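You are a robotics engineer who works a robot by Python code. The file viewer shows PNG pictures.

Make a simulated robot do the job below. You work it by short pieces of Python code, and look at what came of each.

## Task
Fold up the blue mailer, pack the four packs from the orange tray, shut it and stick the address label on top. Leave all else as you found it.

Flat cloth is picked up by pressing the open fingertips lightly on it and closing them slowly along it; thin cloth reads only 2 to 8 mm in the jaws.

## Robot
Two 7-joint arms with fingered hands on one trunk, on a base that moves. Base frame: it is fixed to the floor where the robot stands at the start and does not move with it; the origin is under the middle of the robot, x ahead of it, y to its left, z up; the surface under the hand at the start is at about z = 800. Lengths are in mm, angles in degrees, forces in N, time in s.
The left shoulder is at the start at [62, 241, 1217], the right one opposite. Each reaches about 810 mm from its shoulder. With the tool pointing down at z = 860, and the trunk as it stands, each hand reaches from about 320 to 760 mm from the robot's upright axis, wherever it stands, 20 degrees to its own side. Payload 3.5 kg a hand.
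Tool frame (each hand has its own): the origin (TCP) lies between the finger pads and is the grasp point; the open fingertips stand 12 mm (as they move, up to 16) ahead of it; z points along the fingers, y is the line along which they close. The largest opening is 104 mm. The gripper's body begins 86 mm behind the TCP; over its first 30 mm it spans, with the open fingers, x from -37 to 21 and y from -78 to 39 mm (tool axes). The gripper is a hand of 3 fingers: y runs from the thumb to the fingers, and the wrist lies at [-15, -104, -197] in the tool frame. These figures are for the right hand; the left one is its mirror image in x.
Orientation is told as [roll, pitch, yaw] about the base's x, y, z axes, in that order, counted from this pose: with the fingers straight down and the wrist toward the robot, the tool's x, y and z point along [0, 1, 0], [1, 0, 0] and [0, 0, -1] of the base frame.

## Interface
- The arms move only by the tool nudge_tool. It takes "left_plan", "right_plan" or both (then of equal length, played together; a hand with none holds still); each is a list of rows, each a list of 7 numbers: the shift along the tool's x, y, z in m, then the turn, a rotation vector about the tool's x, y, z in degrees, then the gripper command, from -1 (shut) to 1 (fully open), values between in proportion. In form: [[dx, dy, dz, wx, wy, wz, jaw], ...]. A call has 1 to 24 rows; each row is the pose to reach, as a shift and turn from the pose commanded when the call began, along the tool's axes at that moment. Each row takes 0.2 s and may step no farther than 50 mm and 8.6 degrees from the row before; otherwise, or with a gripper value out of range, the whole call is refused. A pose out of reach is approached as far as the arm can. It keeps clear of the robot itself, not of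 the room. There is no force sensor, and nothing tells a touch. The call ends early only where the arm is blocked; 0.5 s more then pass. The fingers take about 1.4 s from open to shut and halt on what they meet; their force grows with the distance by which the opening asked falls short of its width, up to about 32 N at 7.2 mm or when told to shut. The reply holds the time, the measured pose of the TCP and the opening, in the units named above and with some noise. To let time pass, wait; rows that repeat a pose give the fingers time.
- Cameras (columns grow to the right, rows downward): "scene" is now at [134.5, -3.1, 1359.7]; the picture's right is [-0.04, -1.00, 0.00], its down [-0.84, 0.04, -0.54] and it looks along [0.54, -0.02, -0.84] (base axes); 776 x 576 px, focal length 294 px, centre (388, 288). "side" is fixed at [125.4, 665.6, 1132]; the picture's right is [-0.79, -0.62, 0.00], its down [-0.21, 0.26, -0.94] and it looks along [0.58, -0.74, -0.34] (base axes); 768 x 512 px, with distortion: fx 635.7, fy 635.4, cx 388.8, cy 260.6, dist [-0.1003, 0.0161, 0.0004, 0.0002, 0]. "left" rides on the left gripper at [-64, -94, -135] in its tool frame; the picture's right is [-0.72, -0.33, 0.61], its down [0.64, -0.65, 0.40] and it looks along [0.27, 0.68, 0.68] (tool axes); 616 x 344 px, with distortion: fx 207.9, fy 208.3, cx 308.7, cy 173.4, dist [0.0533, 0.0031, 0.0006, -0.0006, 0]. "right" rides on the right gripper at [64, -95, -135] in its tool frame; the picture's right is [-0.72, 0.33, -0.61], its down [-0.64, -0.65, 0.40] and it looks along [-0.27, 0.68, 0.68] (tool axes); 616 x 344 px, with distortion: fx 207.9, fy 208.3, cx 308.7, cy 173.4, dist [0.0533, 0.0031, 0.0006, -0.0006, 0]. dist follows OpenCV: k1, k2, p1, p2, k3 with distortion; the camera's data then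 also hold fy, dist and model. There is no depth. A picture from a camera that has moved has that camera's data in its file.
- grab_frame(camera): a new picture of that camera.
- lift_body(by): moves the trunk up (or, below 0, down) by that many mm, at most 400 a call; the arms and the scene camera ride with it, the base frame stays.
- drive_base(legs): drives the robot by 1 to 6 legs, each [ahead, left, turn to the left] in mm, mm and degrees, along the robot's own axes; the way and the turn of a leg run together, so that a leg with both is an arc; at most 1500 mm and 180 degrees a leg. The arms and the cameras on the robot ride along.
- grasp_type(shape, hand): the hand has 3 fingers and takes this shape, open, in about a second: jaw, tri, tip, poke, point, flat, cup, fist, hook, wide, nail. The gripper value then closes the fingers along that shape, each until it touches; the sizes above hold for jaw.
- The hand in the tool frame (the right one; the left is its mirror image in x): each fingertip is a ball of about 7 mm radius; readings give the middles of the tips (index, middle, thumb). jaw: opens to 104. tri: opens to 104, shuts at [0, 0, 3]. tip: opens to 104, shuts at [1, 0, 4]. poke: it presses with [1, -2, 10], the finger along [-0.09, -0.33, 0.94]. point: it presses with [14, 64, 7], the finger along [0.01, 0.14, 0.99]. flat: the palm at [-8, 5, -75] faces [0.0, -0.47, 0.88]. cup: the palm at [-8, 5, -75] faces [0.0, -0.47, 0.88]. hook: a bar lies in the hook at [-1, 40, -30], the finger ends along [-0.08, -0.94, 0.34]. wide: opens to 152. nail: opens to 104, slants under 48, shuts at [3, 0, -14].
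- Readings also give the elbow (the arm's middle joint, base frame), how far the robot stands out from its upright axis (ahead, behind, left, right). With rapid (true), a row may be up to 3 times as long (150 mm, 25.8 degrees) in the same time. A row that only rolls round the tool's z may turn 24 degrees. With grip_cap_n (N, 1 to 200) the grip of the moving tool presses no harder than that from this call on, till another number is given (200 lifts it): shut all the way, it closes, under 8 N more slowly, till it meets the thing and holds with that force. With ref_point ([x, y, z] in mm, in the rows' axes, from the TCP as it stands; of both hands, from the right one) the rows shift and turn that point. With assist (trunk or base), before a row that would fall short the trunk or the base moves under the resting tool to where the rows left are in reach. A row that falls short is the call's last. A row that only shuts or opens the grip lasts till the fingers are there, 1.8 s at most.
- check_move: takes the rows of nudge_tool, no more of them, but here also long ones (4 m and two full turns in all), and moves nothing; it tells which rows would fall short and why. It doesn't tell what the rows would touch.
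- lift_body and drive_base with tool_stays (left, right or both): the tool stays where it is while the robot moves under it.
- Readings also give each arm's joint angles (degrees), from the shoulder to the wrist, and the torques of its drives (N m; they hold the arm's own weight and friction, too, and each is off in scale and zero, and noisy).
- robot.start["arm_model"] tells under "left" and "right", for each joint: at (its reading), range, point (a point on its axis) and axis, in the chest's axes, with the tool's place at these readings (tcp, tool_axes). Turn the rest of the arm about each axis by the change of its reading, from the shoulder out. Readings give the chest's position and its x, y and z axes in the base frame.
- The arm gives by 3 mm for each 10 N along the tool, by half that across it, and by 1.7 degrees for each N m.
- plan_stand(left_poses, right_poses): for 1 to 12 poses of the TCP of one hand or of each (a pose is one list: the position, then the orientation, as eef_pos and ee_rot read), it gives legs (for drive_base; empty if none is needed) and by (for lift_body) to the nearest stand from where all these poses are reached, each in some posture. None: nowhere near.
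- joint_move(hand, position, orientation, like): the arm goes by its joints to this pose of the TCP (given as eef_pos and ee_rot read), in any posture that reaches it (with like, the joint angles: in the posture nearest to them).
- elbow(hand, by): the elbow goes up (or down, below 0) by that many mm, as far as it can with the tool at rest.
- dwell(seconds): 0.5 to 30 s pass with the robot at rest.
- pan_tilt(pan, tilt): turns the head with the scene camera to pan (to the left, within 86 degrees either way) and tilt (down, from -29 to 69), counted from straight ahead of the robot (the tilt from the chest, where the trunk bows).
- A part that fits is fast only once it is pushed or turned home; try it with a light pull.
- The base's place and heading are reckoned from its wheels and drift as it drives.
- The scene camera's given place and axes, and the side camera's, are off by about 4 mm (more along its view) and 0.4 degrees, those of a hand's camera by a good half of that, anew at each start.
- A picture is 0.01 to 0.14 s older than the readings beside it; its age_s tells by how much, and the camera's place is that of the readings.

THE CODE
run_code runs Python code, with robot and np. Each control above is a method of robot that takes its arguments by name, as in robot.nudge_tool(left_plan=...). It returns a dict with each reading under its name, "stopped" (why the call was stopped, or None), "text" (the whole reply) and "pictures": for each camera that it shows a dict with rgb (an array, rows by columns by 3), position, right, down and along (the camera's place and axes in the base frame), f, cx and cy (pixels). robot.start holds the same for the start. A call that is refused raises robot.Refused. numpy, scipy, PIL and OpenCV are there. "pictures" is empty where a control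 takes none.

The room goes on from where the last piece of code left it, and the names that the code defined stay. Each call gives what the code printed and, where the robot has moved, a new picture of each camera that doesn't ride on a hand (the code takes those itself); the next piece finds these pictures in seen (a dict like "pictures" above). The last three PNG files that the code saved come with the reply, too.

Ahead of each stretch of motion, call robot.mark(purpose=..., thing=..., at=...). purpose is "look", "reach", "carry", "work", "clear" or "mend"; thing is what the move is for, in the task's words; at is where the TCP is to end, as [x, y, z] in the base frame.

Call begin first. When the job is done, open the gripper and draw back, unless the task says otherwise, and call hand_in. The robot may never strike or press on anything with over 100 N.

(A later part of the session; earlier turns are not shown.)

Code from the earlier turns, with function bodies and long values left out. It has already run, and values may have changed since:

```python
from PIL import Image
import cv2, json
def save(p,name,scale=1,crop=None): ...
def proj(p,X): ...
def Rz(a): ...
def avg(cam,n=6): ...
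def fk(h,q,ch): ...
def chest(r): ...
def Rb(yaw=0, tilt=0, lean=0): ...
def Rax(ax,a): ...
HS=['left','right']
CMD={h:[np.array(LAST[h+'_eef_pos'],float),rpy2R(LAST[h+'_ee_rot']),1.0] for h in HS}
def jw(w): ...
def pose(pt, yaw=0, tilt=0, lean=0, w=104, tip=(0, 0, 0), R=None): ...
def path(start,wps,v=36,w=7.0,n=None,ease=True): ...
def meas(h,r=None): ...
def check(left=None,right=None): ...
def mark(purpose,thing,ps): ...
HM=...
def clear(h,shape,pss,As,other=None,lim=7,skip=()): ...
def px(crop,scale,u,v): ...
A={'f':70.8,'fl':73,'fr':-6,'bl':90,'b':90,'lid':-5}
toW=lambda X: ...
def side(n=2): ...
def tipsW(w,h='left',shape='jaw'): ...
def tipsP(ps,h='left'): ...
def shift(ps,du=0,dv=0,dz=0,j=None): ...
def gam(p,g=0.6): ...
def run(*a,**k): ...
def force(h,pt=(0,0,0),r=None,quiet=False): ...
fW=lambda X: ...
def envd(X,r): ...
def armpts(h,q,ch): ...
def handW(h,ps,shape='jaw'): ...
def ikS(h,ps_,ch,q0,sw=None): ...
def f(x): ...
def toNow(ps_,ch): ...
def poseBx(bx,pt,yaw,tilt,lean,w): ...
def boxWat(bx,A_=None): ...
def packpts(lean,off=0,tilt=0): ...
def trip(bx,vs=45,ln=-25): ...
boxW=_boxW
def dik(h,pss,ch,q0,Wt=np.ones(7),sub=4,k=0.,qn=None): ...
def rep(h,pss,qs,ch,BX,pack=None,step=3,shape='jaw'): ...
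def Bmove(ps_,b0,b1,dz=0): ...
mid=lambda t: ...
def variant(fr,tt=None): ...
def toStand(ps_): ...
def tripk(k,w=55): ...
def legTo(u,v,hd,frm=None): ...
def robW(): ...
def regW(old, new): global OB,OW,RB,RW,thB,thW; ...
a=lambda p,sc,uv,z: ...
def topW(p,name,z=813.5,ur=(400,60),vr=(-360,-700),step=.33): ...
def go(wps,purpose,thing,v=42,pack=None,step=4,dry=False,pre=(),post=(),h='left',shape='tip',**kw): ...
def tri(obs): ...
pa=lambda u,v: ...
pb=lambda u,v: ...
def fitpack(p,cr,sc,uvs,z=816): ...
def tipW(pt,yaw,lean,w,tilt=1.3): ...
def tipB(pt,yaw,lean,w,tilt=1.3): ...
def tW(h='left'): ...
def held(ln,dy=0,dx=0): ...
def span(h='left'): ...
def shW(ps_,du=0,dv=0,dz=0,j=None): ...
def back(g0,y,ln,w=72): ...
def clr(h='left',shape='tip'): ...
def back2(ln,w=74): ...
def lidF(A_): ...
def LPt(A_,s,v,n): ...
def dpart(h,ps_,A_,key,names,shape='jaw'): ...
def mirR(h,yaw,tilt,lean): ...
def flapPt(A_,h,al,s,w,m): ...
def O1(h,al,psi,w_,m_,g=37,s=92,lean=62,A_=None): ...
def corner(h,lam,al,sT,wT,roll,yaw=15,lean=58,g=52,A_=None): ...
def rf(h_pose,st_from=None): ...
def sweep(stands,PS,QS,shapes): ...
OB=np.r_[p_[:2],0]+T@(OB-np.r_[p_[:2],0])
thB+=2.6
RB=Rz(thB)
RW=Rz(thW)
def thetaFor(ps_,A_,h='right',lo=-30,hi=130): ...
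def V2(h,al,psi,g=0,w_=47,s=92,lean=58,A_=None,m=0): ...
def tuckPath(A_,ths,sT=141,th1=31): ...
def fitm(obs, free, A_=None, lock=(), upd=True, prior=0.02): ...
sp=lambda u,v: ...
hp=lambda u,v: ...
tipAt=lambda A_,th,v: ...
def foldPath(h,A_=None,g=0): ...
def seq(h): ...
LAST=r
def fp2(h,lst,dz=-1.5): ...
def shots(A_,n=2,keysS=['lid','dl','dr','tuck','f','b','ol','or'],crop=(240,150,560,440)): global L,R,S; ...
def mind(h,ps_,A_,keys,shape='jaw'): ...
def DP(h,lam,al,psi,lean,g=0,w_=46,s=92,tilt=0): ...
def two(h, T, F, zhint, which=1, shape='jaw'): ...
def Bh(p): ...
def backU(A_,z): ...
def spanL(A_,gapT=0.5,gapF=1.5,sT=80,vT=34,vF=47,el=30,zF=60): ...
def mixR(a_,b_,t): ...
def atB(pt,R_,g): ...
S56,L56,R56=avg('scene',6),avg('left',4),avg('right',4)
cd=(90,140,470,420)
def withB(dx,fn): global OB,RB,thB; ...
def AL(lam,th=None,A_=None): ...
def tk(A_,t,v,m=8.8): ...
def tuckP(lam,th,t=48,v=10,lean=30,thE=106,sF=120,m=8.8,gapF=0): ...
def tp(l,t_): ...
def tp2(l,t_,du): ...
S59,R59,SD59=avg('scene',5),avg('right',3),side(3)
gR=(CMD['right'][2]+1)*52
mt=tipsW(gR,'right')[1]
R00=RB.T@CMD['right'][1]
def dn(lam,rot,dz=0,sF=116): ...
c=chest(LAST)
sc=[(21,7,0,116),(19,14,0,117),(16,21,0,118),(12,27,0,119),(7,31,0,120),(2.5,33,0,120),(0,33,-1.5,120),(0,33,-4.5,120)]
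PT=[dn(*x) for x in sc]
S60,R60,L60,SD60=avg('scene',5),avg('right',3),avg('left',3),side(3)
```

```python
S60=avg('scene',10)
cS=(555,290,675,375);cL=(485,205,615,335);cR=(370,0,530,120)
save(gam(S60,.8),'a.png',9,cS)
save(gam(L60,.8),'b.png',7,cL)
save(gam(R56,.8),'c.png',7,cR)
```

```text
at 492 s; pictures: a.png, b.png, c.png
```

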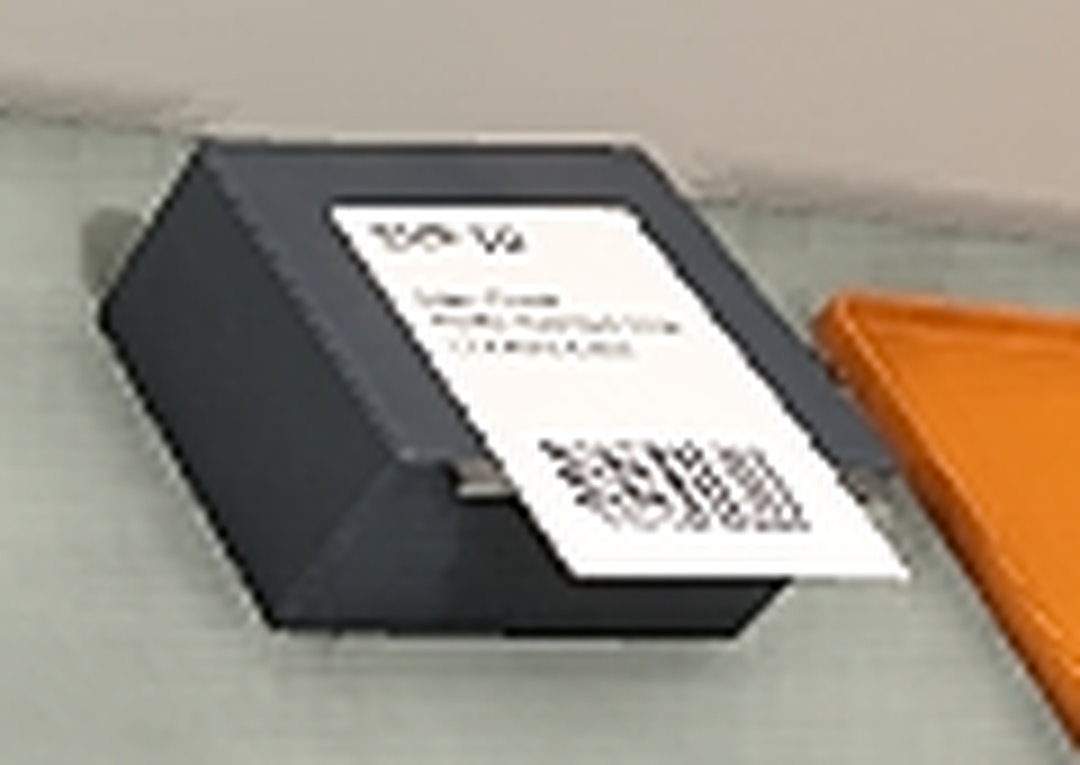

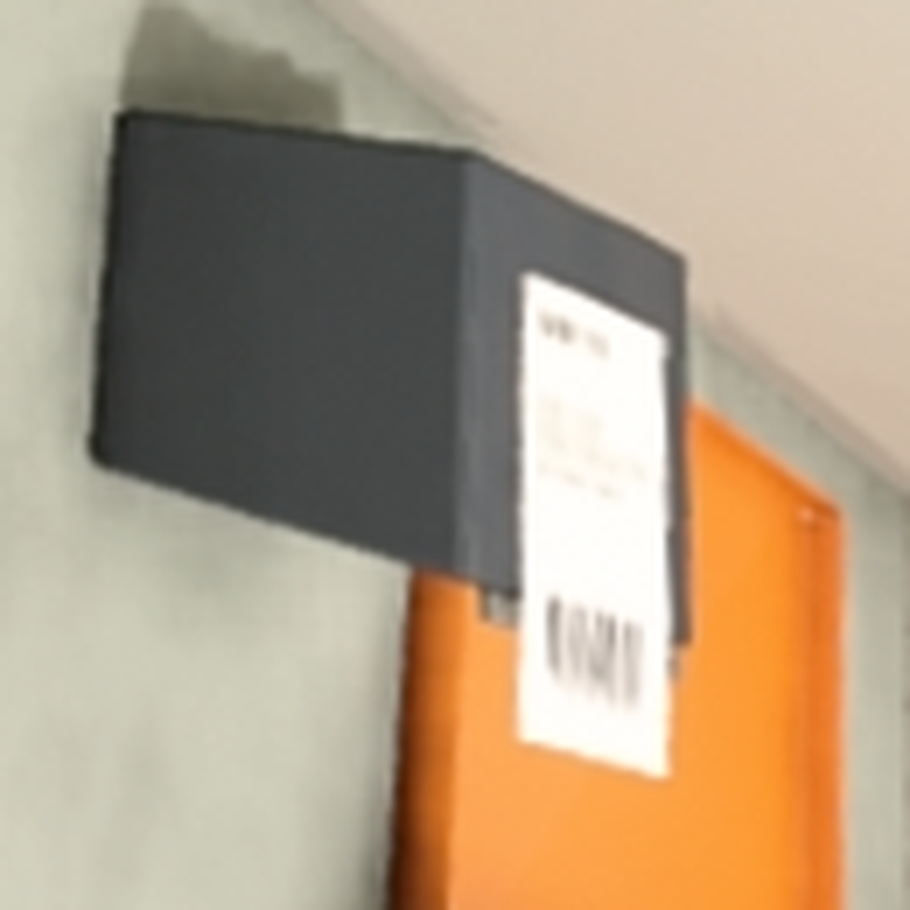

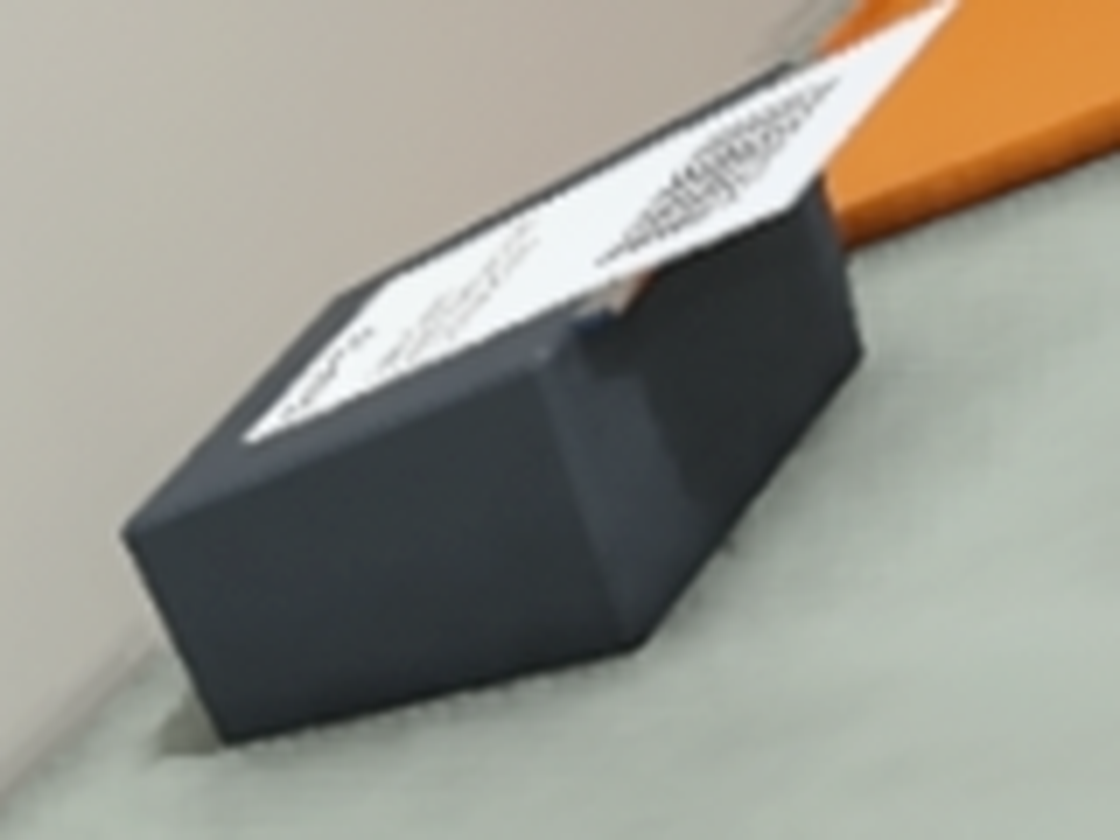

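```python
ptsL={'lab_farL':((330,206),(524,270),(240,441)),'lab_farR':((630,208),(667,333),(392,272)),'lab_nearL':((574,577),(520,740),(788,207)),'lab_nearR':((910,579),(668,777),(960,2)),
 'top_farL':((201,142),(465,152),(124,533)),'top_farR':((640,147),(686,256),(338,296)),'top_nearL':((402,460),(460,575),(540,362)),
 'bot_farL':((98,318),(118,112),(224,746)),'bot_nearL':((274,632),(88,460),(637,650)),'peel_L':((460,492),(486,620),(620,312))}
LW={}
for k,(a1,a2,a3) in ptsL.items():
    X,res=tri([(S60,np.array(px(cS,9,*a1))),(L60,np.array(px(cL,7,*a2))),(R56,np.array(px(cR,7,*a3)))]);LW[k]=X;print(k,X,res)
e=(LW['lab_farL']+LW['lab_farR']-LW['lab_nearL']-LW['lab_nearR'])/2;w_=(LW['lab_farL']-LW['lab_farR']+LW['lab_nearL']-LW['lab_nearR'])/2
print(np.linalg.norm(e),np.degrees(np.arctan2(e[1],e[0])),e,np.linalg.norm(w_),np.degrees(np.arctan2(w_[1],w_[0]))-90)
print('box W',toW(OB),thB,np.degrees(np.arctan2((RW.T@RB)[1,0],(RW.T@RB)[0,0])))
print([toW(fk(h,LAST[h+'_joint angles'],c)[2][0]).round() for h in HS], HM.keys(), tipsW(0,'right','tip'),tipsW(25,'right','tip'))
```

```text
lab_farL [ 277.7 -218.5  877.7] [[0.0, -0.3], [2.6, 0.8], [0.5, 1.9]]
lab_farR [ 294.1 -293.7  878.9] [[0.3, -0.2], [2.9, 1.1], [-0.1, 2.5]]
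lab_nearL [ 165.7 -243.6  876.3] [[-0.2, -0.5], [1.4, 0.6], [0.9, 1.2]]
lab_nearR [ 183.  -317.9  876.4] [[-0.1, -0.2], [1.3, 0.5], [0.5, 1.0]]
top_farL [ 298.7 -193.4  873.8] [[0.1, -0.1], [2.7, 0.6], [0.3, 1.8]]
top_farR [ 322.8 -305.6  876.4] [[0.1, -0.2], [2.2, 0.7], [0.1, 1.7]]
top_nearL [ 194.5 -215.9  874.2] [[-0.2, -0.3], [1.9, 0.6], [0.8, 1.4]]
bot_farL [ 297.8 -193.1  804.2] [[-0.1, -0.5], [1.6, 0.3], [0.8, 1.3]]
bot_nearL [ 195.3 -217.2  802.9] [[-0.2, -0.4], [1.4, 0.3], [1.1, 1.3]]
peel_L [ 187.5 -227.3  874.4] [[0.3, -0.3], [1.1, 0.8], [-0.2, 1.6]]
114.2577240277435 12.460808952193608 [111.55  24.65   1.95] 76.62837268270806 12.703180340804295
box W [ 49.56497026 209.30126017   0.        ] 8.905684764504255 28.472923212332
[array([-425.,  277., 1217.]), array([-341.,  -60., 1217.])] dict_keys(['jaw', 'nail', 'tip']) (array([1., 7., 4.]), array([ -8.5,  -3. , -45. ]), array([ 0., -8.,  3.])) (array([ 1.        , 19.5       ,  3.75806452]), array([ -8.5,  -3. , -45. ]), array([  0.        , -20.5       ,   2.87903226]))
at 492 s; pictures: none, as the robot has not moved
```

```python
LAB=np.array([174.4,-280.7,874.]);LH=12.55
def lab(al,lat=0,up=0): return LAB+Rz(LH)@[al,lat,up]
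def LP(al,up,g,tilt=59,lean=-27,lat=0,yaw=None):
    R_=RW@Rb(LH if yaw is None else yaw,tilt,lean);return [fW(lab(al,lat,up))-R_@[0,0,3.5],R_,jw(g)]
A.update(lid=93,b=88,tuck=90,f=89)
c=chest(LAST);qR=LAST['right_joint angles']
for tl,ln in [(59,-27),(57,-35),(60,-20)]:
    G=LP(14,4,28,tl,ln);PRE=LP(-35,6,28,tl,ln)
    c0=CMD['right']
    wps=[shift(c0,-4,-6,26),[fW([60,20,935]),mixR(c0,PRE,.4),jw(36)],[fW([105,-190,905]),mixR(c0,PRE,.82),jw(30)],PRE]
    P_=path(c0,wps,v=42);P2=path(PRE,[G],v=20)
    print(tl,ln,len(P_));Q_=dik('right',P_+P2,c,qR,sub=2);rep('right',P_+P2,Q_,c,boxW(),step=3)
    Xh,rh,nm=handW('right',G,'jaw');print({n_:round(float((Xh[nm==n_][:,2]-rh[nm==n_]).min()-800.5)) for n_ in ['cam','wrist','palm']})
```

```text
59 -27 14
0 [-18 178 905] [ 55  44 -81 123  13 -46  87] e 0 sw 74 arm board 68 hand box 20
3 [ 28  90 931] [ 53  54 -78 133  -1 -59  89] e 0 sw 78 arm board 76 hand box 39
6 [ 73 -27 932] [ 45  68 -77 134 -23 -62  97] e 0 sw 90 arm board 111 hand box 98
9 [  95 -151  912] [ 35  76 -79 124 -48 -69 113] e 0 sw 109 arm board 100 hand disp 69
12 [ 131 -268  887] [ 31  73 -81 101 -61 -78 128] e 0 sw 121 arm board 32 hand board 46
15 [ 161 -282  881] [ 33  69 -80  92 -61 -75 130] e 0 sw 118 arm board 13 hand disp 24
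17 [ 185 -277  880] [ 35  66 -79  88 -61 -72 129] e 0 sw 114 arm board 10 hand disp 7
{'cam': 25, 'wrist': 36, 'palm': 62}
57 -35 15
0 [-18 178 904] [ 55  44 -81 123  13 -46  87] e 0 sw 74 arm board 68 hand box 20
3 [ 20 104 930] [ 54  51 -79 133   2 -62  88] e 0 sw 77 arm board 70 hand box 39
6 [ 67  -2 934] [ 50  63 -79 135 -15 -68  91] e 0 sw 85 arm board 101 hand box 76
9 [  88 -118  919] [ 41  72 -81 129 -38 -74 101] e 0 sw 100 arm board 111 hand disp 102
12 [ 119 -232  896] [ 35  72 -83 111 -52 -81 113] e 0 sw 114 arm board 69 hand disp 54
15 [ 145 -285  881] [ 35  68 -83  96 -55 -83 120] e 0 sw 117 arm board 31 hand disp 39
18 [ 185 -276  880] [ 39  64 -82  89 -54 -78 119] e 0 sw 111 arm board 24 hand disp 7
{'cam': 20, 'wrist': 36, 'palm': 63}
60 -20 14
0 [-18 178 905] [ 55  44 -81 123  13 -46  87] e 0 sw 74 arm board 68 hand box 20
3 [ 30  86 932] [ 51  56 -77 133  -3 -56  90] e 0 sw 79 arm board 81 hand box 39
6 [ 74 -34 932] [ 42  71 -75 132 -27 -56 101] e 0 sw 93 arm board 113 hand box 104
9 [  96 -154  912] [ 32  78 -77 122 -54 -64 121] e 0 sw 113 arm board 91 hand disp 65
12 [ 131 -269  887] [ 28  75 -78  99 -67 -73 137] e 0 sw 125 arm board 15 hand board 24
15 [ 161 -282  881] [ 30  71 -77  90 -68 -71 139] e 0 sw 121 arm board -4 hand board 17
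17 [ 185 -277  880] [ 32  68 -76  86 -67 -67 139] e 0 sw 116 arm board -6 hand disp 8
{'cam': 30, 'wrist': 36, 'palm': 63}
at 492 s; pictures: none, as the robot has not moved
```

```python
for tl,ln in [(59,-27),(57,-35)]:
    G=LP(14,4,28,tl,ln);q=np.array([35,66,-79,88,-61,-72,129.])
    for sw in [110,90,70,50,30,10]:
        q,e=ikS('right',G,c,q,sw);Xa,ra=armpts('right',q,c);Xa=toW(Xa);pts=fk('right',q,c)[2]
        print(tl,ln,sw,q.round().astype(int),round(e),{k:round(v) for k,v in envd(Xa,ra).items() if k in('board','gus')},'elbow',toW(pts[3]).round(),'low',(Xa[:,2]-ra).min().round()-800)
print(LAST['right_elbow'] if 'right_elbow' in LAST else [k for k in LAST], toW(fk('right',qR,c)[2][3]))
```

```text
59 -27 110 [ 29  65 -70  88 -63 -70 128] 0 {'board': 10, 'gus': 81} elbow [-197. -364. 1082.] low 32.0
59 -27 90 [  7  57 -36  88 -74 -56 122] 0 {'board': 14, 'gus': 88} elbow [-242. -356. 1040.] low 32.0
59 -27 70 [ -2  45 -14  88 -86 -42 119] 0 {'board': 22, 'gus': 99} elbow [-279. -328.  998.] low 32.0
59 -27 50 [  -4   32    2   88 -101  -28  121] 0 {'board': 32, 'gus': 111} elbow [-303. -284.  961.] low 32.0
59 -27 30 [  -1   19   16   88 -132  -15  138] 0 {'board': 42, 'gus': 118} elbow [-311. -229.  933.] low 32.0
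59 -27 10 [   1   13   22   88 -162  -11  162] 1 {'board': 46, 'gus': 120} elbow [-309. -200.  924.] low 32.0
57 -35 110 [ 38  63 -80  89 -54 -77 119] 0 {'board': 24, 'gus': 92} elbow [-179. -353. 1083.] low 33.0
57 -35 90 [ 14  57 -44  89 -66 -65 111] 0 {'board': 29, 'gus': 100} elbow [-225. -349. 1041.] low 33.0
57 -35 70 [  2  46 -20  89 -77 -51 105] 0 {'board': 39, 'gus': 114} elbow [-266. -325.  998.] low 33.0
57 -35 50 [ -2  32  -3  89 -88 -37 103] 0 {'board': 51, 'gus': 130} elbow [-294. -282.  961.] low 33.0
57 -35 30 [  -1   19   11   89 -105  -22  106] 0 {'board': 64, 'gus': 143} elbow [-307. -227.  933.] low 33.0
57 -35 10 [   4    6   25   89 -148  -11  137] 0 {'board': 73, 'gus': 145} elbow [-304. -166.  918.] low 33.0
[343.3, -160.8, 1052.0] [-108.7852442  -257.29456054 1051.93145694]
at 492 s; pictures: none, as the robot has not moved
```

```python
TL,LN,YW=57,-33,6.5
def LG(al,up,g): return LP(al,up,g,TL,LN,yaw=YW)
G=LG(14,4,28);PRE=LG(-36,6,28);c0=CMD['right']
wps=[shift(c0,-4,-6,26),[fW([60,20,935]),mixR(c0,PRE,.42),jw(36)],[fW([108,-185,905]),mixR(c0,PRE,.86),jw(30)],PRE]
P_=path(c0,wps,v=42);P2=path(PRE,[G],v=20)+[LG(17,20,0),LG(24,40,0),LG(32,65,0),LG(25,90,0)]
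PLC=pose((-45,-8,104),YW-LH,TL,LN,w=0,tip=(0,0,3.5))
P3=path(P2[-1],[[fW([80,-40,985]),mixR(P2[-1],PLC,.5),-1],shift(PLC,0,0,50),PLC],v=42)
Q_=dik('right',P_+P2+P3,c,qR,sub=2);print(len(P_),len(P2),len(P3));rep('right',P_+P2+P3,Q_,c,boxW(),step=2)
Xh,rh,nm=handW('right',G,'jaw');print({n_:round(float((Xh[nm==n_][:,2]-rh[nm==n_]).min()-800.5)) for n_ in ['cam','wrist','palm']})
clear('right','jaw',P_[:5]+P3[-3:],A,other=('left','jaw',CMD['left']),lim=12)
check(right=P_+P2+P3)
```

```text
15 8 16
0 [-18 178 905] [ 55  44 -81 123  13 -46  87] e 0 sw 74 arm board 68 hand box 21
2 [  3 135 925] [ 55  47 -79 131   5 -61  89] e 0 sw 74 arm board 67 hand box 37
4 [ 39  69 933] [ 53  54 -79 134  -4 -68  89] e 0 sw 78 arm board 75 hand box 40
6 [ 67   0 934] [ 50  60 -79 135 -16 -74  91] e 0 sw 83 arm board 93 hand box 74
8 [ 84 -73 926] [ 45  65 -81 132 -30 -79  95] e 0 sw 90 arm board 106 hand box 137
10 [  99 -150  912] [ 40  68 -83 124 -42 -85 102] e 0 sw 99 arm board 101 hand disp 68
12 [ 119 -227  896] [ 37  68 -84 111 -49 -88 110] e 0 sw 109 arm board 74 hand disp 52
14 [ 137 -287  882] [ 36  67 -84  98 -51 -88 118] e 0 sw 115 arm board 41 hand disp 48
16 [ 161 -281  881] [ 38  65 -83  94 -50 -85 117] e 0 sw 112 arm board 35 hand disp 23
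18 [ 185 -276  880] [ 40  62 -82  89 -49 -81 116] e 0 sw 108 arm board 31 hand disp 7
20 [ 195 -274  916] [ 43  65 -81  95 -47 -80 112] e 0 sw 106 arm board 33 hand disp 18
22 [ 196 -274  966] [ 46  71 -79 104 -43 -79 106] e 0 sw 104 arm board 41 hand disp 63
24 [ 168 -226  974] [ 46  70 -80 113 -44 -86 100] e 0 sw 100 arm board 71 hand disp 71
26 [ 133 -162  981] [ 45  64 -81 121 -47 -95  91] e 0 sw 93 arm board 91 hand disp 78
28 [102 -97 984] [  45   55  -83  126  -51 -102   82] e 0 sw 82 arm board 83 hand box 105
30 [ 76 -29 985] [  45   43  -86  125  -55 -108   74] e 0 sw 70 arm board 74 hand box 102
32 [ 48  57 982] [  46   27  -88  118  -60 -112   67] e 0 sw 59 arm board 115 hand box 81
34 [ 23 141 972] [  46   12  -90  107  -61 -113   65] e 0 sw 52 arm box 141 hand box 72
36 [ 11 181 957] [  45    5  -92   99  -61 -111   68] e 0 sw 50 arm box 130 hand box 57
38 [ 11 182 906] [  41    4  -94   89  -62 -108   77] e 0 sw 49 arm box 112 hand box 7
{'cam': 23, 'wrist': 38, 'palm': 64}
7 f:thumb 7, lid:thumb 8, tuck:thumb 8
right 39 ['every row is in reach']
at 492 s; pictures: scene, side
```

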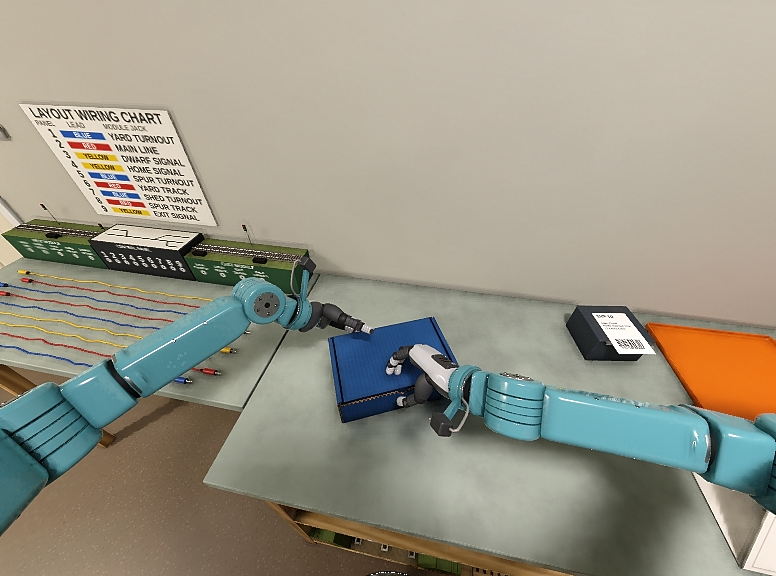

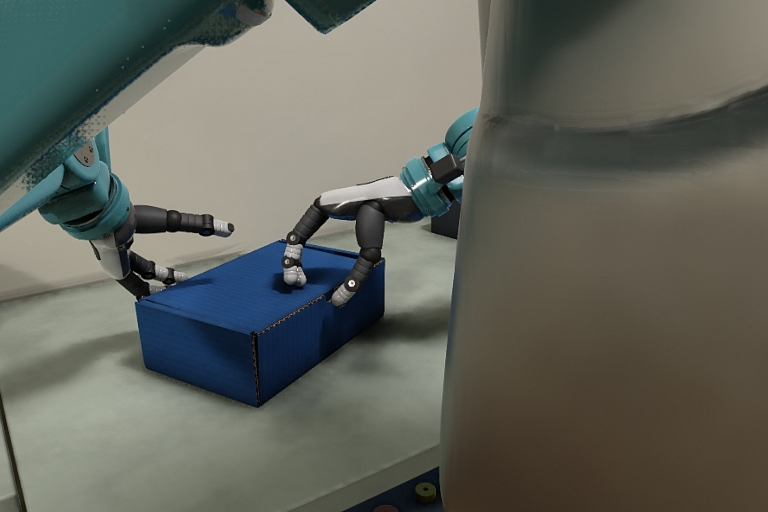

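```python
mark('reach','address label',P_)
r=run(right=P_)
S61,R61,SD61=avg('scene',6),avg('right',5),side(3)
def ovW(p,polysW,scale=2,crop=None,g=.8):
    im=Image.fromarray(gam(p,g)['rgb']);c_=crop or (0,0,im.width,im.height)
    im=np.array(im.crop(c_).resize((int((c_[2]-c_[0])*scale),int((c_[3]-c_[1])*scale)),Image.LANCZOS))
    for pl in polysW:
        pl=np.array(pl,float)
        for i in range(len(pl)):
            seg=np.array([fW(x) for x in np.linspace(pl[i],pl[(i+1)%len(pl)],8)]);uv=(proj(p,seg)+.5-[c_[0],c_[1]])*scale-.5
            cv2.polylines(im,[(uv*8).astype(np.int32)],False,(255,0,0),1,cv2.LINE_AA,3)
    return Image.fromarray(im)
LPOLY=[lab(0,38),lab(0,-38),lab(114,-38),lab(114,38)]
ovW(R61,[LPOLY],2).save('c.png');ovW(R61,[LPOLY],5,(180,120,400,300)).save('b.png')
save(gam(SD61,.7),'a.png',3,cd)
print(tW('right'))
c=chest(LAST);Xa,ra=armpts('right',LAST['right_joint angles'],c);print(envd(toW(Xa),ra))
```

```text
["right joints allow a turn about the tool's z of: [320.0, -80.0]"]
t 495.3
left tcp [ 60.9  42.2 105.1] err [ 2.7  0.2 -0.8] rot [-0.  -0.   0.4] w 85.0 tips [[98.4, 38.3, 71.5], [87.0, 46.1, 61.4], [24.3, 37.0, 140.7]] q [56.0, 33.0, -60.0, 84.0, 74.0, -52.0, 94.0]
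right tcp [-157.8 -481.5   82.1] err [ 2.3 -3.9  0.5] rot [-0.1 -0.1  0.3] w 28.5 tips [[-140.9, -485.3, 96.1], [-152.7, -496.7, 102.1], [-167.4, -479.2, 61.5]] q [37.0, 67.0, -85.0, 97.0, -51.0, -87.0, 118.0]
[[157.1, -284.5, 896.1], [152.1, -300.1, 902.1], [130.9, -291.7, 861.5]]
{'board': np.float64(37.82550171563756), 'gus': np.float64(102.7672442464668), 'disp': np.float64(210.3002590101804), 'wall': np.float64(405.94124718950223), 'side': np.float64(357.06510773136256)}
at 495 s; pictures: scene, side, c.png, b.png, a.png
```

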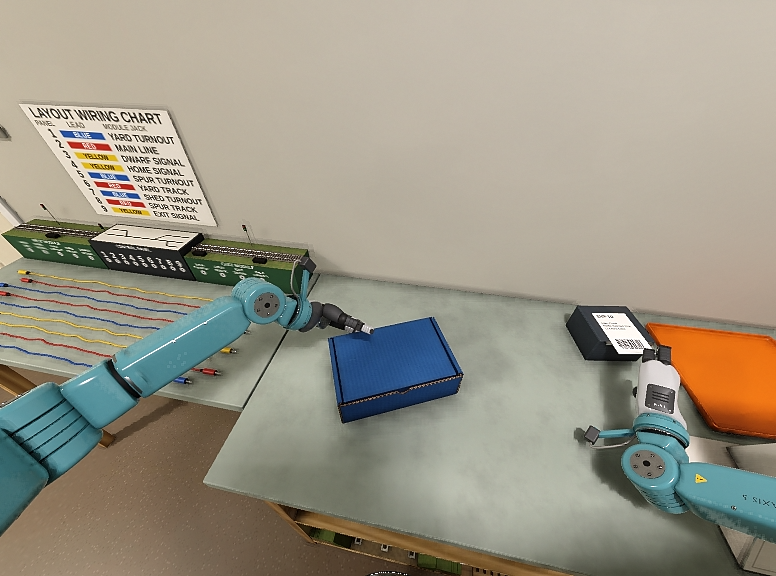

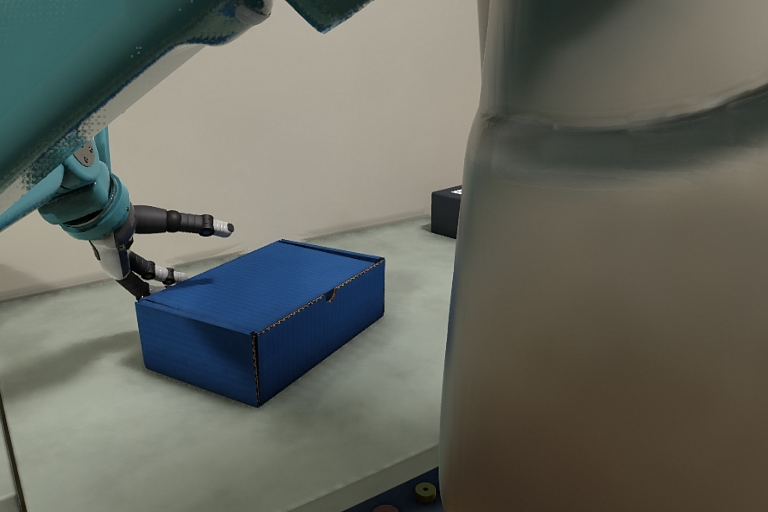

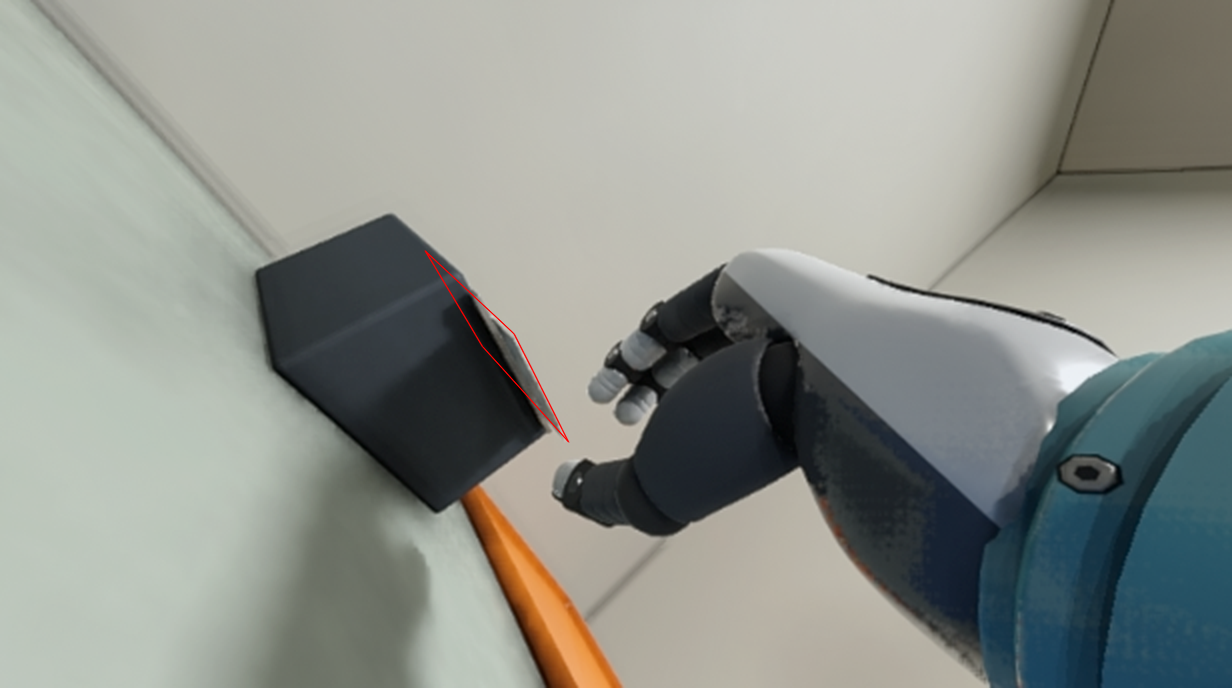

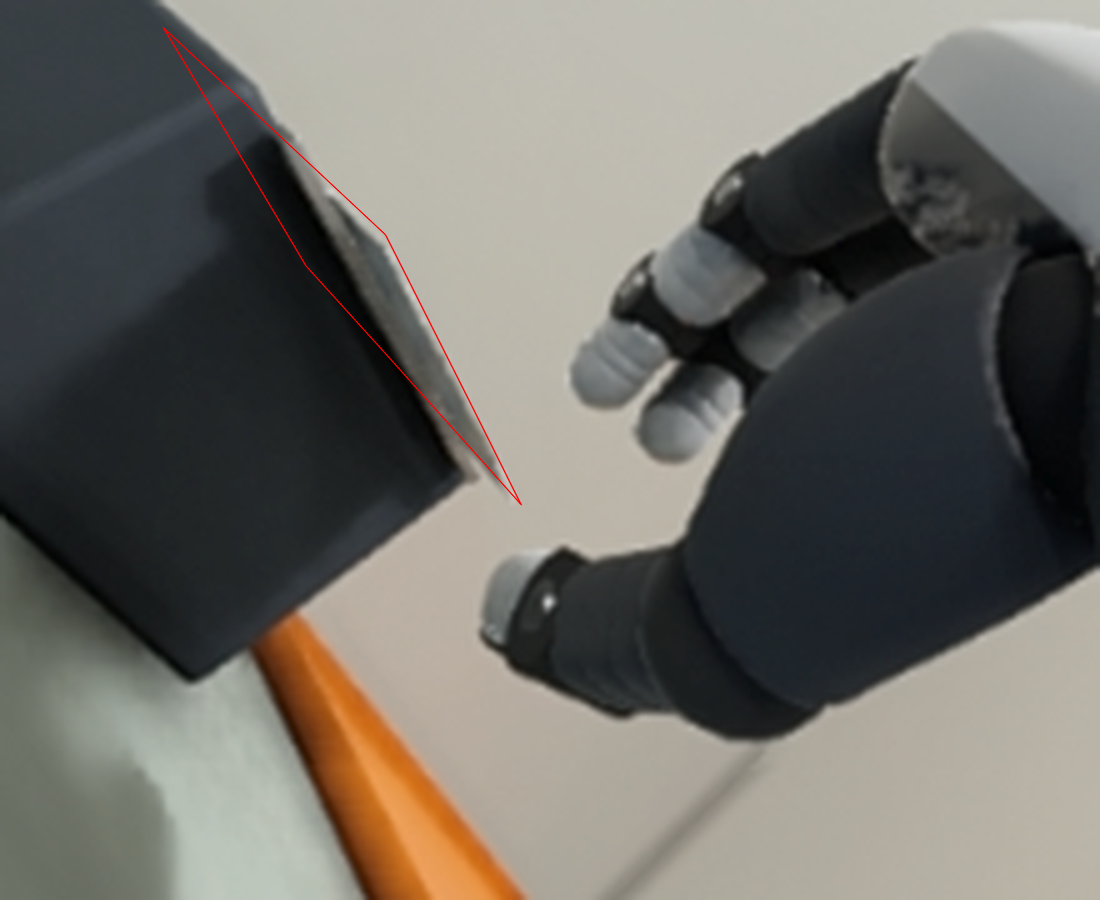

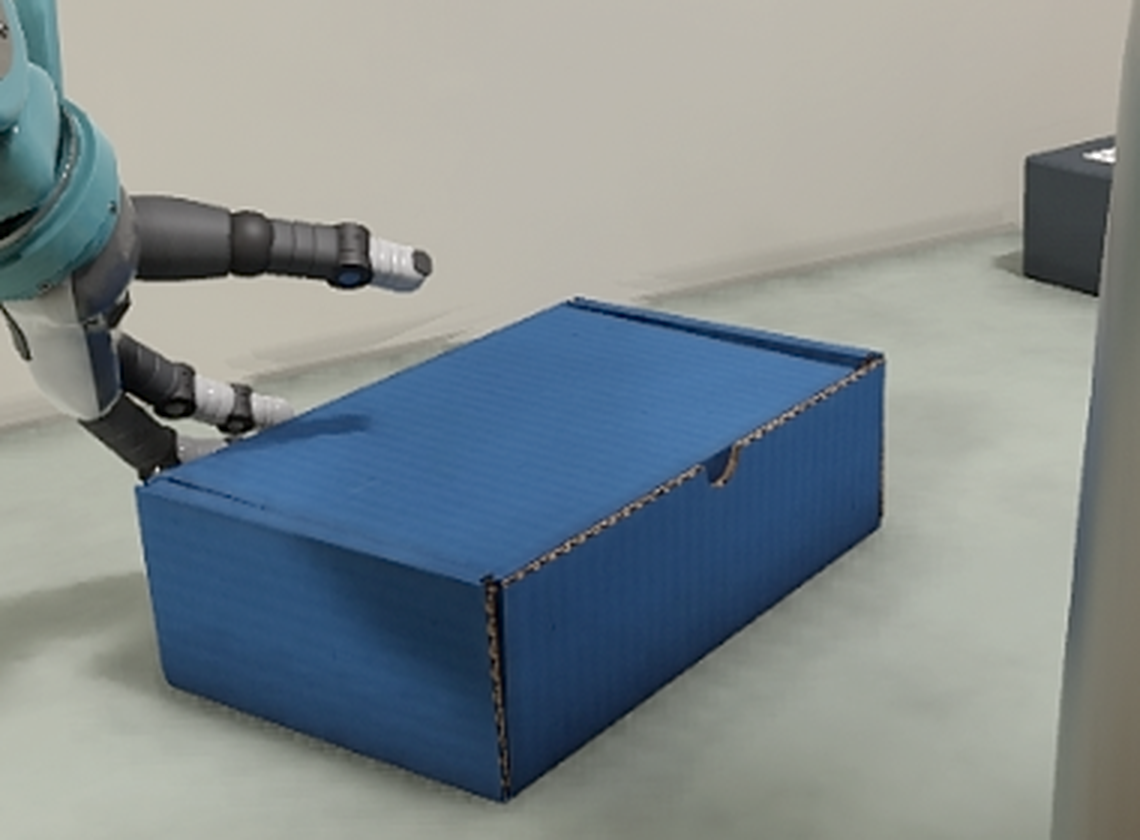

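```python
R61=avg('right',12);cr2=(220,135,300,230)
im=R61['rgb'].astype(float);im=np.clip((im-110)*2.6,0,255).astype(np.uint8)
save(im,'a.png',11,cr2)
for k,X in zip('NL NR FR FL'.split(),LPOLY): print(k,((proj(R61,fW(X))[0]+.5-cr2[:2])*11).round())
for k in ['top_nearL','bot_nearL','peel_L','bot_farL','top_farL']: print(k,(proj(R61,fW(LW[k]))[0]*2).round())
```

```text
NL [408. 352.]
NR [707. 945.]
FR [233. 420.]
FL [ -80. -104.]
top_nearL [459. 262.]
bot_nearL [275. 358.]
peel_L [478. 288.]
bot_farL [257. 261.]
top_farL [391. 206.]
at 495 s; pictures: a.png
```

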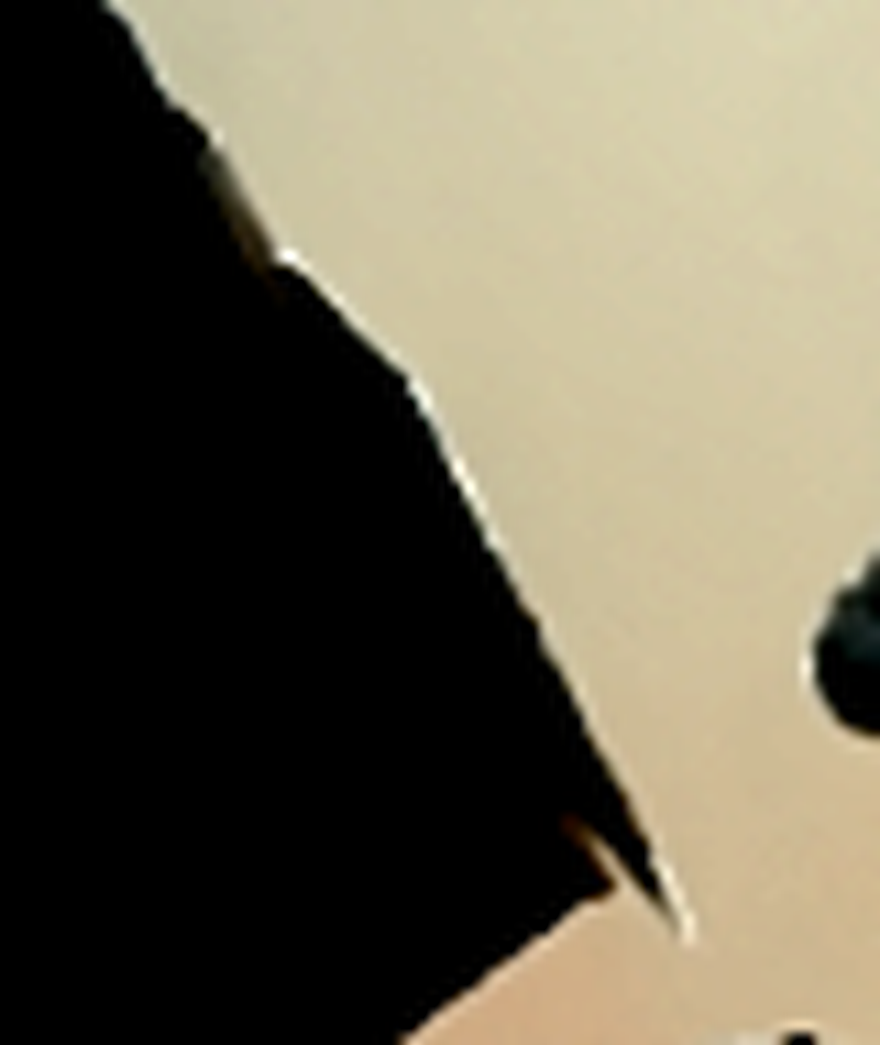

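```python
NL,res=tri([(S60,np.array(px(cS,9,574,577))),(R61,np.array(px(cr2,11,405,375)))]);print(NL,res)
NR,res=tri([(S60,np.array(px(cS,9,910,579))),(R61,np.array(px(cr2,11,690,945)))]);print(NR,res)
PLs,res=tri([(S60,np.array(px(cS,9,460,492))),(R61,np.array(px(cr2,11,205,150)))]);print(PLs,res)
LAB=(NL+NR)/2;print(LAB)
toL=lambda X:(Rz(-LH)@(toW(X)-LAB)).round(1)
print('peel',(Rz(-LH)@(PLs-LAB)).round(1))
pm,Rm=meas('right');print('cmd',toL(CMD['right'][0]),'meas',toL(pm));ERR=toL(pm)-toL(CMD['right'][0])
for g in [28,14,6,0]:
    G=LG(13,4,g);print(g,[toL(G[0]+G[1]@t).tolist() for t in tipsW(g,'right')])
print('actual tips tool',LAST['right_fingertips'],[t.round(1).tolist() for t in tipsW(28,'right')])
```

```text
[ 167.3 -245.7  873.2] [[-0.1, -0.0], [0.1, 0.1]]
[ 185.8 -320.   873.3] [[-0.4, -0.2], [0.4, 0.5]]
[ 188.8 -229.3  871.9] [[0.5, 0.1], [-0.9, -0.7]]
[ 176.55 -282.85  873.25]
peel [23.6 49.6 -1.4]
cmd [-39.9   4.7   8.3] meas [-36.6   1.6   8.9]
28 [[27.8, 3.4, 19.7], [18.3, -10.1, 24.9], [0.7, 1.7, -14.2]]
14 [[24.1, 3.7, 13.8], [14.7, -9.7, 18.9], [4.5, 1.2, -8.3]]
6 [[22.0, 3.9, 10.4], [12.7, -9.5, 15.5], [6.7, 1.0, -5.0]]
0 [[20.4, 4.0, 7.9], [11.1, -9.4, 12.9], [8.3, 0.8, -2.5]]
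actual tips tool [[5.9, 21.0, 4.2], [-11.5, 22.4, 4.8], [0.5, -22.6, 3.2]] [[6.0, 21.0, 3.7], [-11.2, 21.0, 3.5], [0.0, -22.0, 2.9]]
at 495 s; pictures: none, as the robot has not moved
```

```python
def LG(al,up,g,lat=0): return LP(al-3.3,up-.6,g,TL,LN,yaw=YW,lat=lat+3)
G=LG(15.5,3.5,28,lat=1)
P_=path(CMD['right'],[G],v=20);P_=P_+[[G[0],G[1],-1.]]
mark('reach','address label',P_)
r=run(right=P_,grip_cap_n=10)
S62,R62=avg('scene',5),avg('right',5)
LPOLY=[lab(0,38),lab(0,-38),lab(114,-38),lab(114,38)]
ovW(R62,[LPOLY],5,(180,110,400,290),g=.6).save('b.png');ovW(S62,[LPOLY],7,(555,285,700,400)).save('a.png')
pm,Rm=meas('right');print([toL(pm+Rm@t).tolist() for t in np.array(LAST['right_fingertips'])]);force('right')
```

```text
["right joints allow a turn about the tool's z of: [320.0, -80.0]"]
t 498.0
left tcp [ 60.8  42.3 105.2] err [ 2.6  0.3 -0.7] rot [-0.  -0.   0.4] w 85.0 tips [[98.3, 38.5, 71.6], [86.9, 46.2, 61.5], [24.2, 37.1, 140.8]] q [56.0, 33.0, -60.0, 84.0, 74.0, -52.0, 94.0]
right tcp [-108.6 -491.2   79.6] err [ 3.2 -1.2  1.9] rot [-0.2 -0.2  0.2] w 1.5 tips [[-98.3, -493.0, 82.7], [-112.7, -500.6, 86.0], [-111.9, -491.4, 73.2]] q [40.0, 61.0, -82.0, 88.0, -50.0, -81.0, 117.0]
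[[23.7, 6.9, 9.4], [11.9, -4.4, 12.8], [10.2, 4.8, -0.0]]
right F on hand [-2.  0.  5.] res [ 0.2  0.4 -0.1  0.5  0.1  0.1 -0. ]
at 498 s; pictures: scene, side, b.png, a.png
```

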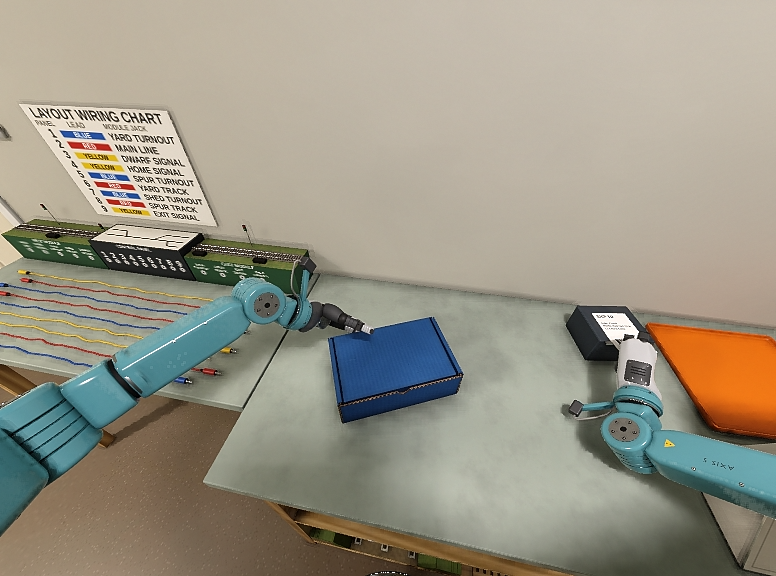

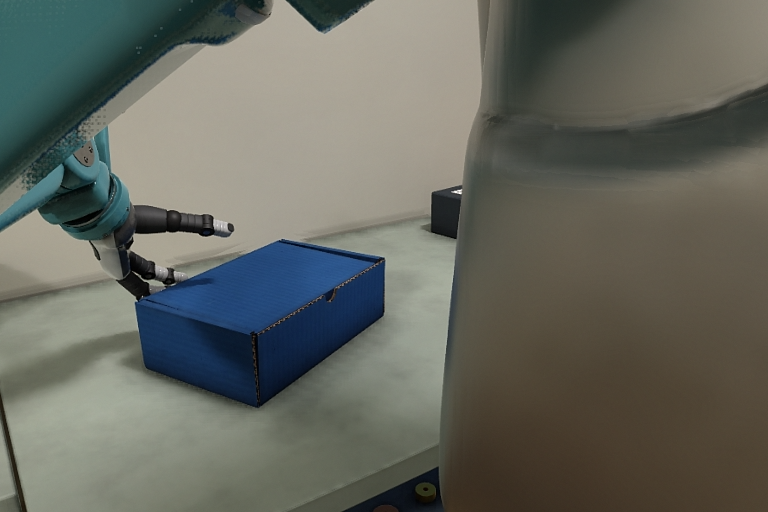

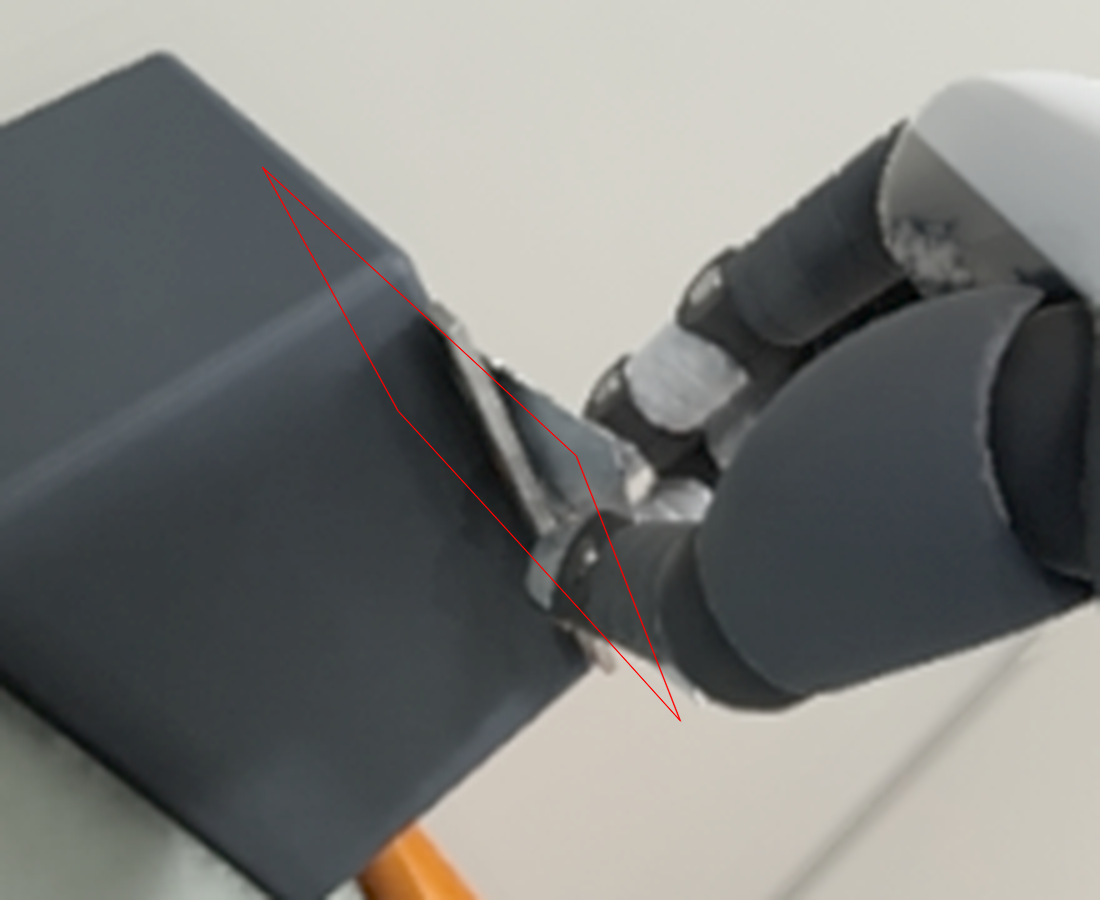

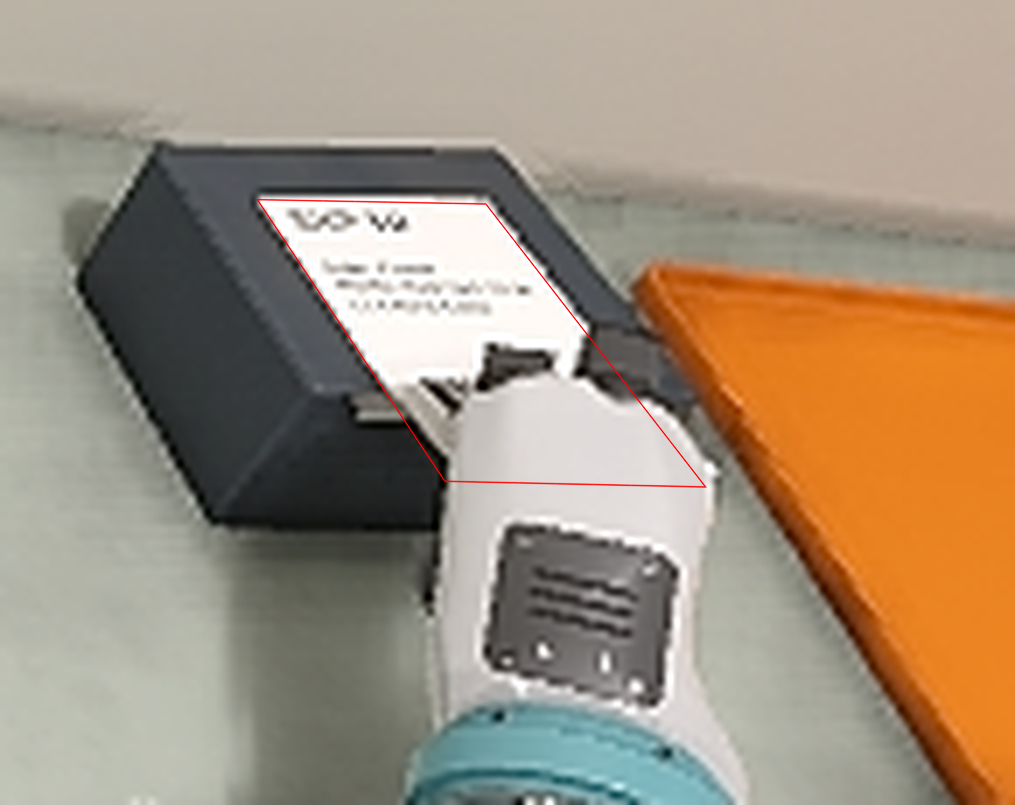

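```python
P_=[LG(al,up,0,lat=1) for al,up in [(16.5,10),(19,19),(22.5,28),(26,37),(29,47),(32,57)]]
mark('work','address label',P_)
r=run(right=P_)
S63,R63=avg('scene',5),avg('right',5)
ovW(R63,[LPOLY],4,(130,80,400,300),g=.6).save('b.png');ovW(S63,[LPOLY],7,(555,275,700,390)).save('a.png')
pm,Rm=meas('right');print([toL(pm+Rm@t).tolist() for t in np.array(LAST['right_fingertips'])]);force('right')
c=chest(LAST);Xa,ra=armpts('right',LAST['right_joint angles'],c);print(envd(toW(Xa),ra)['board'])
```

```text
["right joints allow a turn about the tool's z of: [330.0, -70.0]"]
t 499.7
left tcp [ 60.8  42.2 105.2] err [ 2.6  0.2 -0.7] rot [-0.  -0.   0.4] w 85.0 tips [[98.3, 38.3, 71.6], [86.9, 46.1, 61.5], [24.2, 37.0, 140.8]] q [56.0, 33.0, -60.0, 84.0, 74.0, -52.0, 94.0]
right tcp [ -91.5 -496.2  132. ] err [ 4.3 -1.7  0.8] rot [-0.1  0.   0.1] w 1.8 tips [[-82.4, -495.0, 133.3], [-96.6, -505.6, 137.7], [-94.9, -496.3, 125.7]] q [44.0, 66.0, -78.0, 96.0, -46.0, -78.0, 110.0]
[[39.5, 9.3, 60.1], [28.8, -4.7, 64.4], [27.9, 4.6, 52.4]]
right F on hand [-2.  2.  2.] res [-0.1  0.   0.2  0.2  0.1  0.  -0. ]
33.48304514248754
at 500 s; pictures: scene, side, b.png, a.png
```

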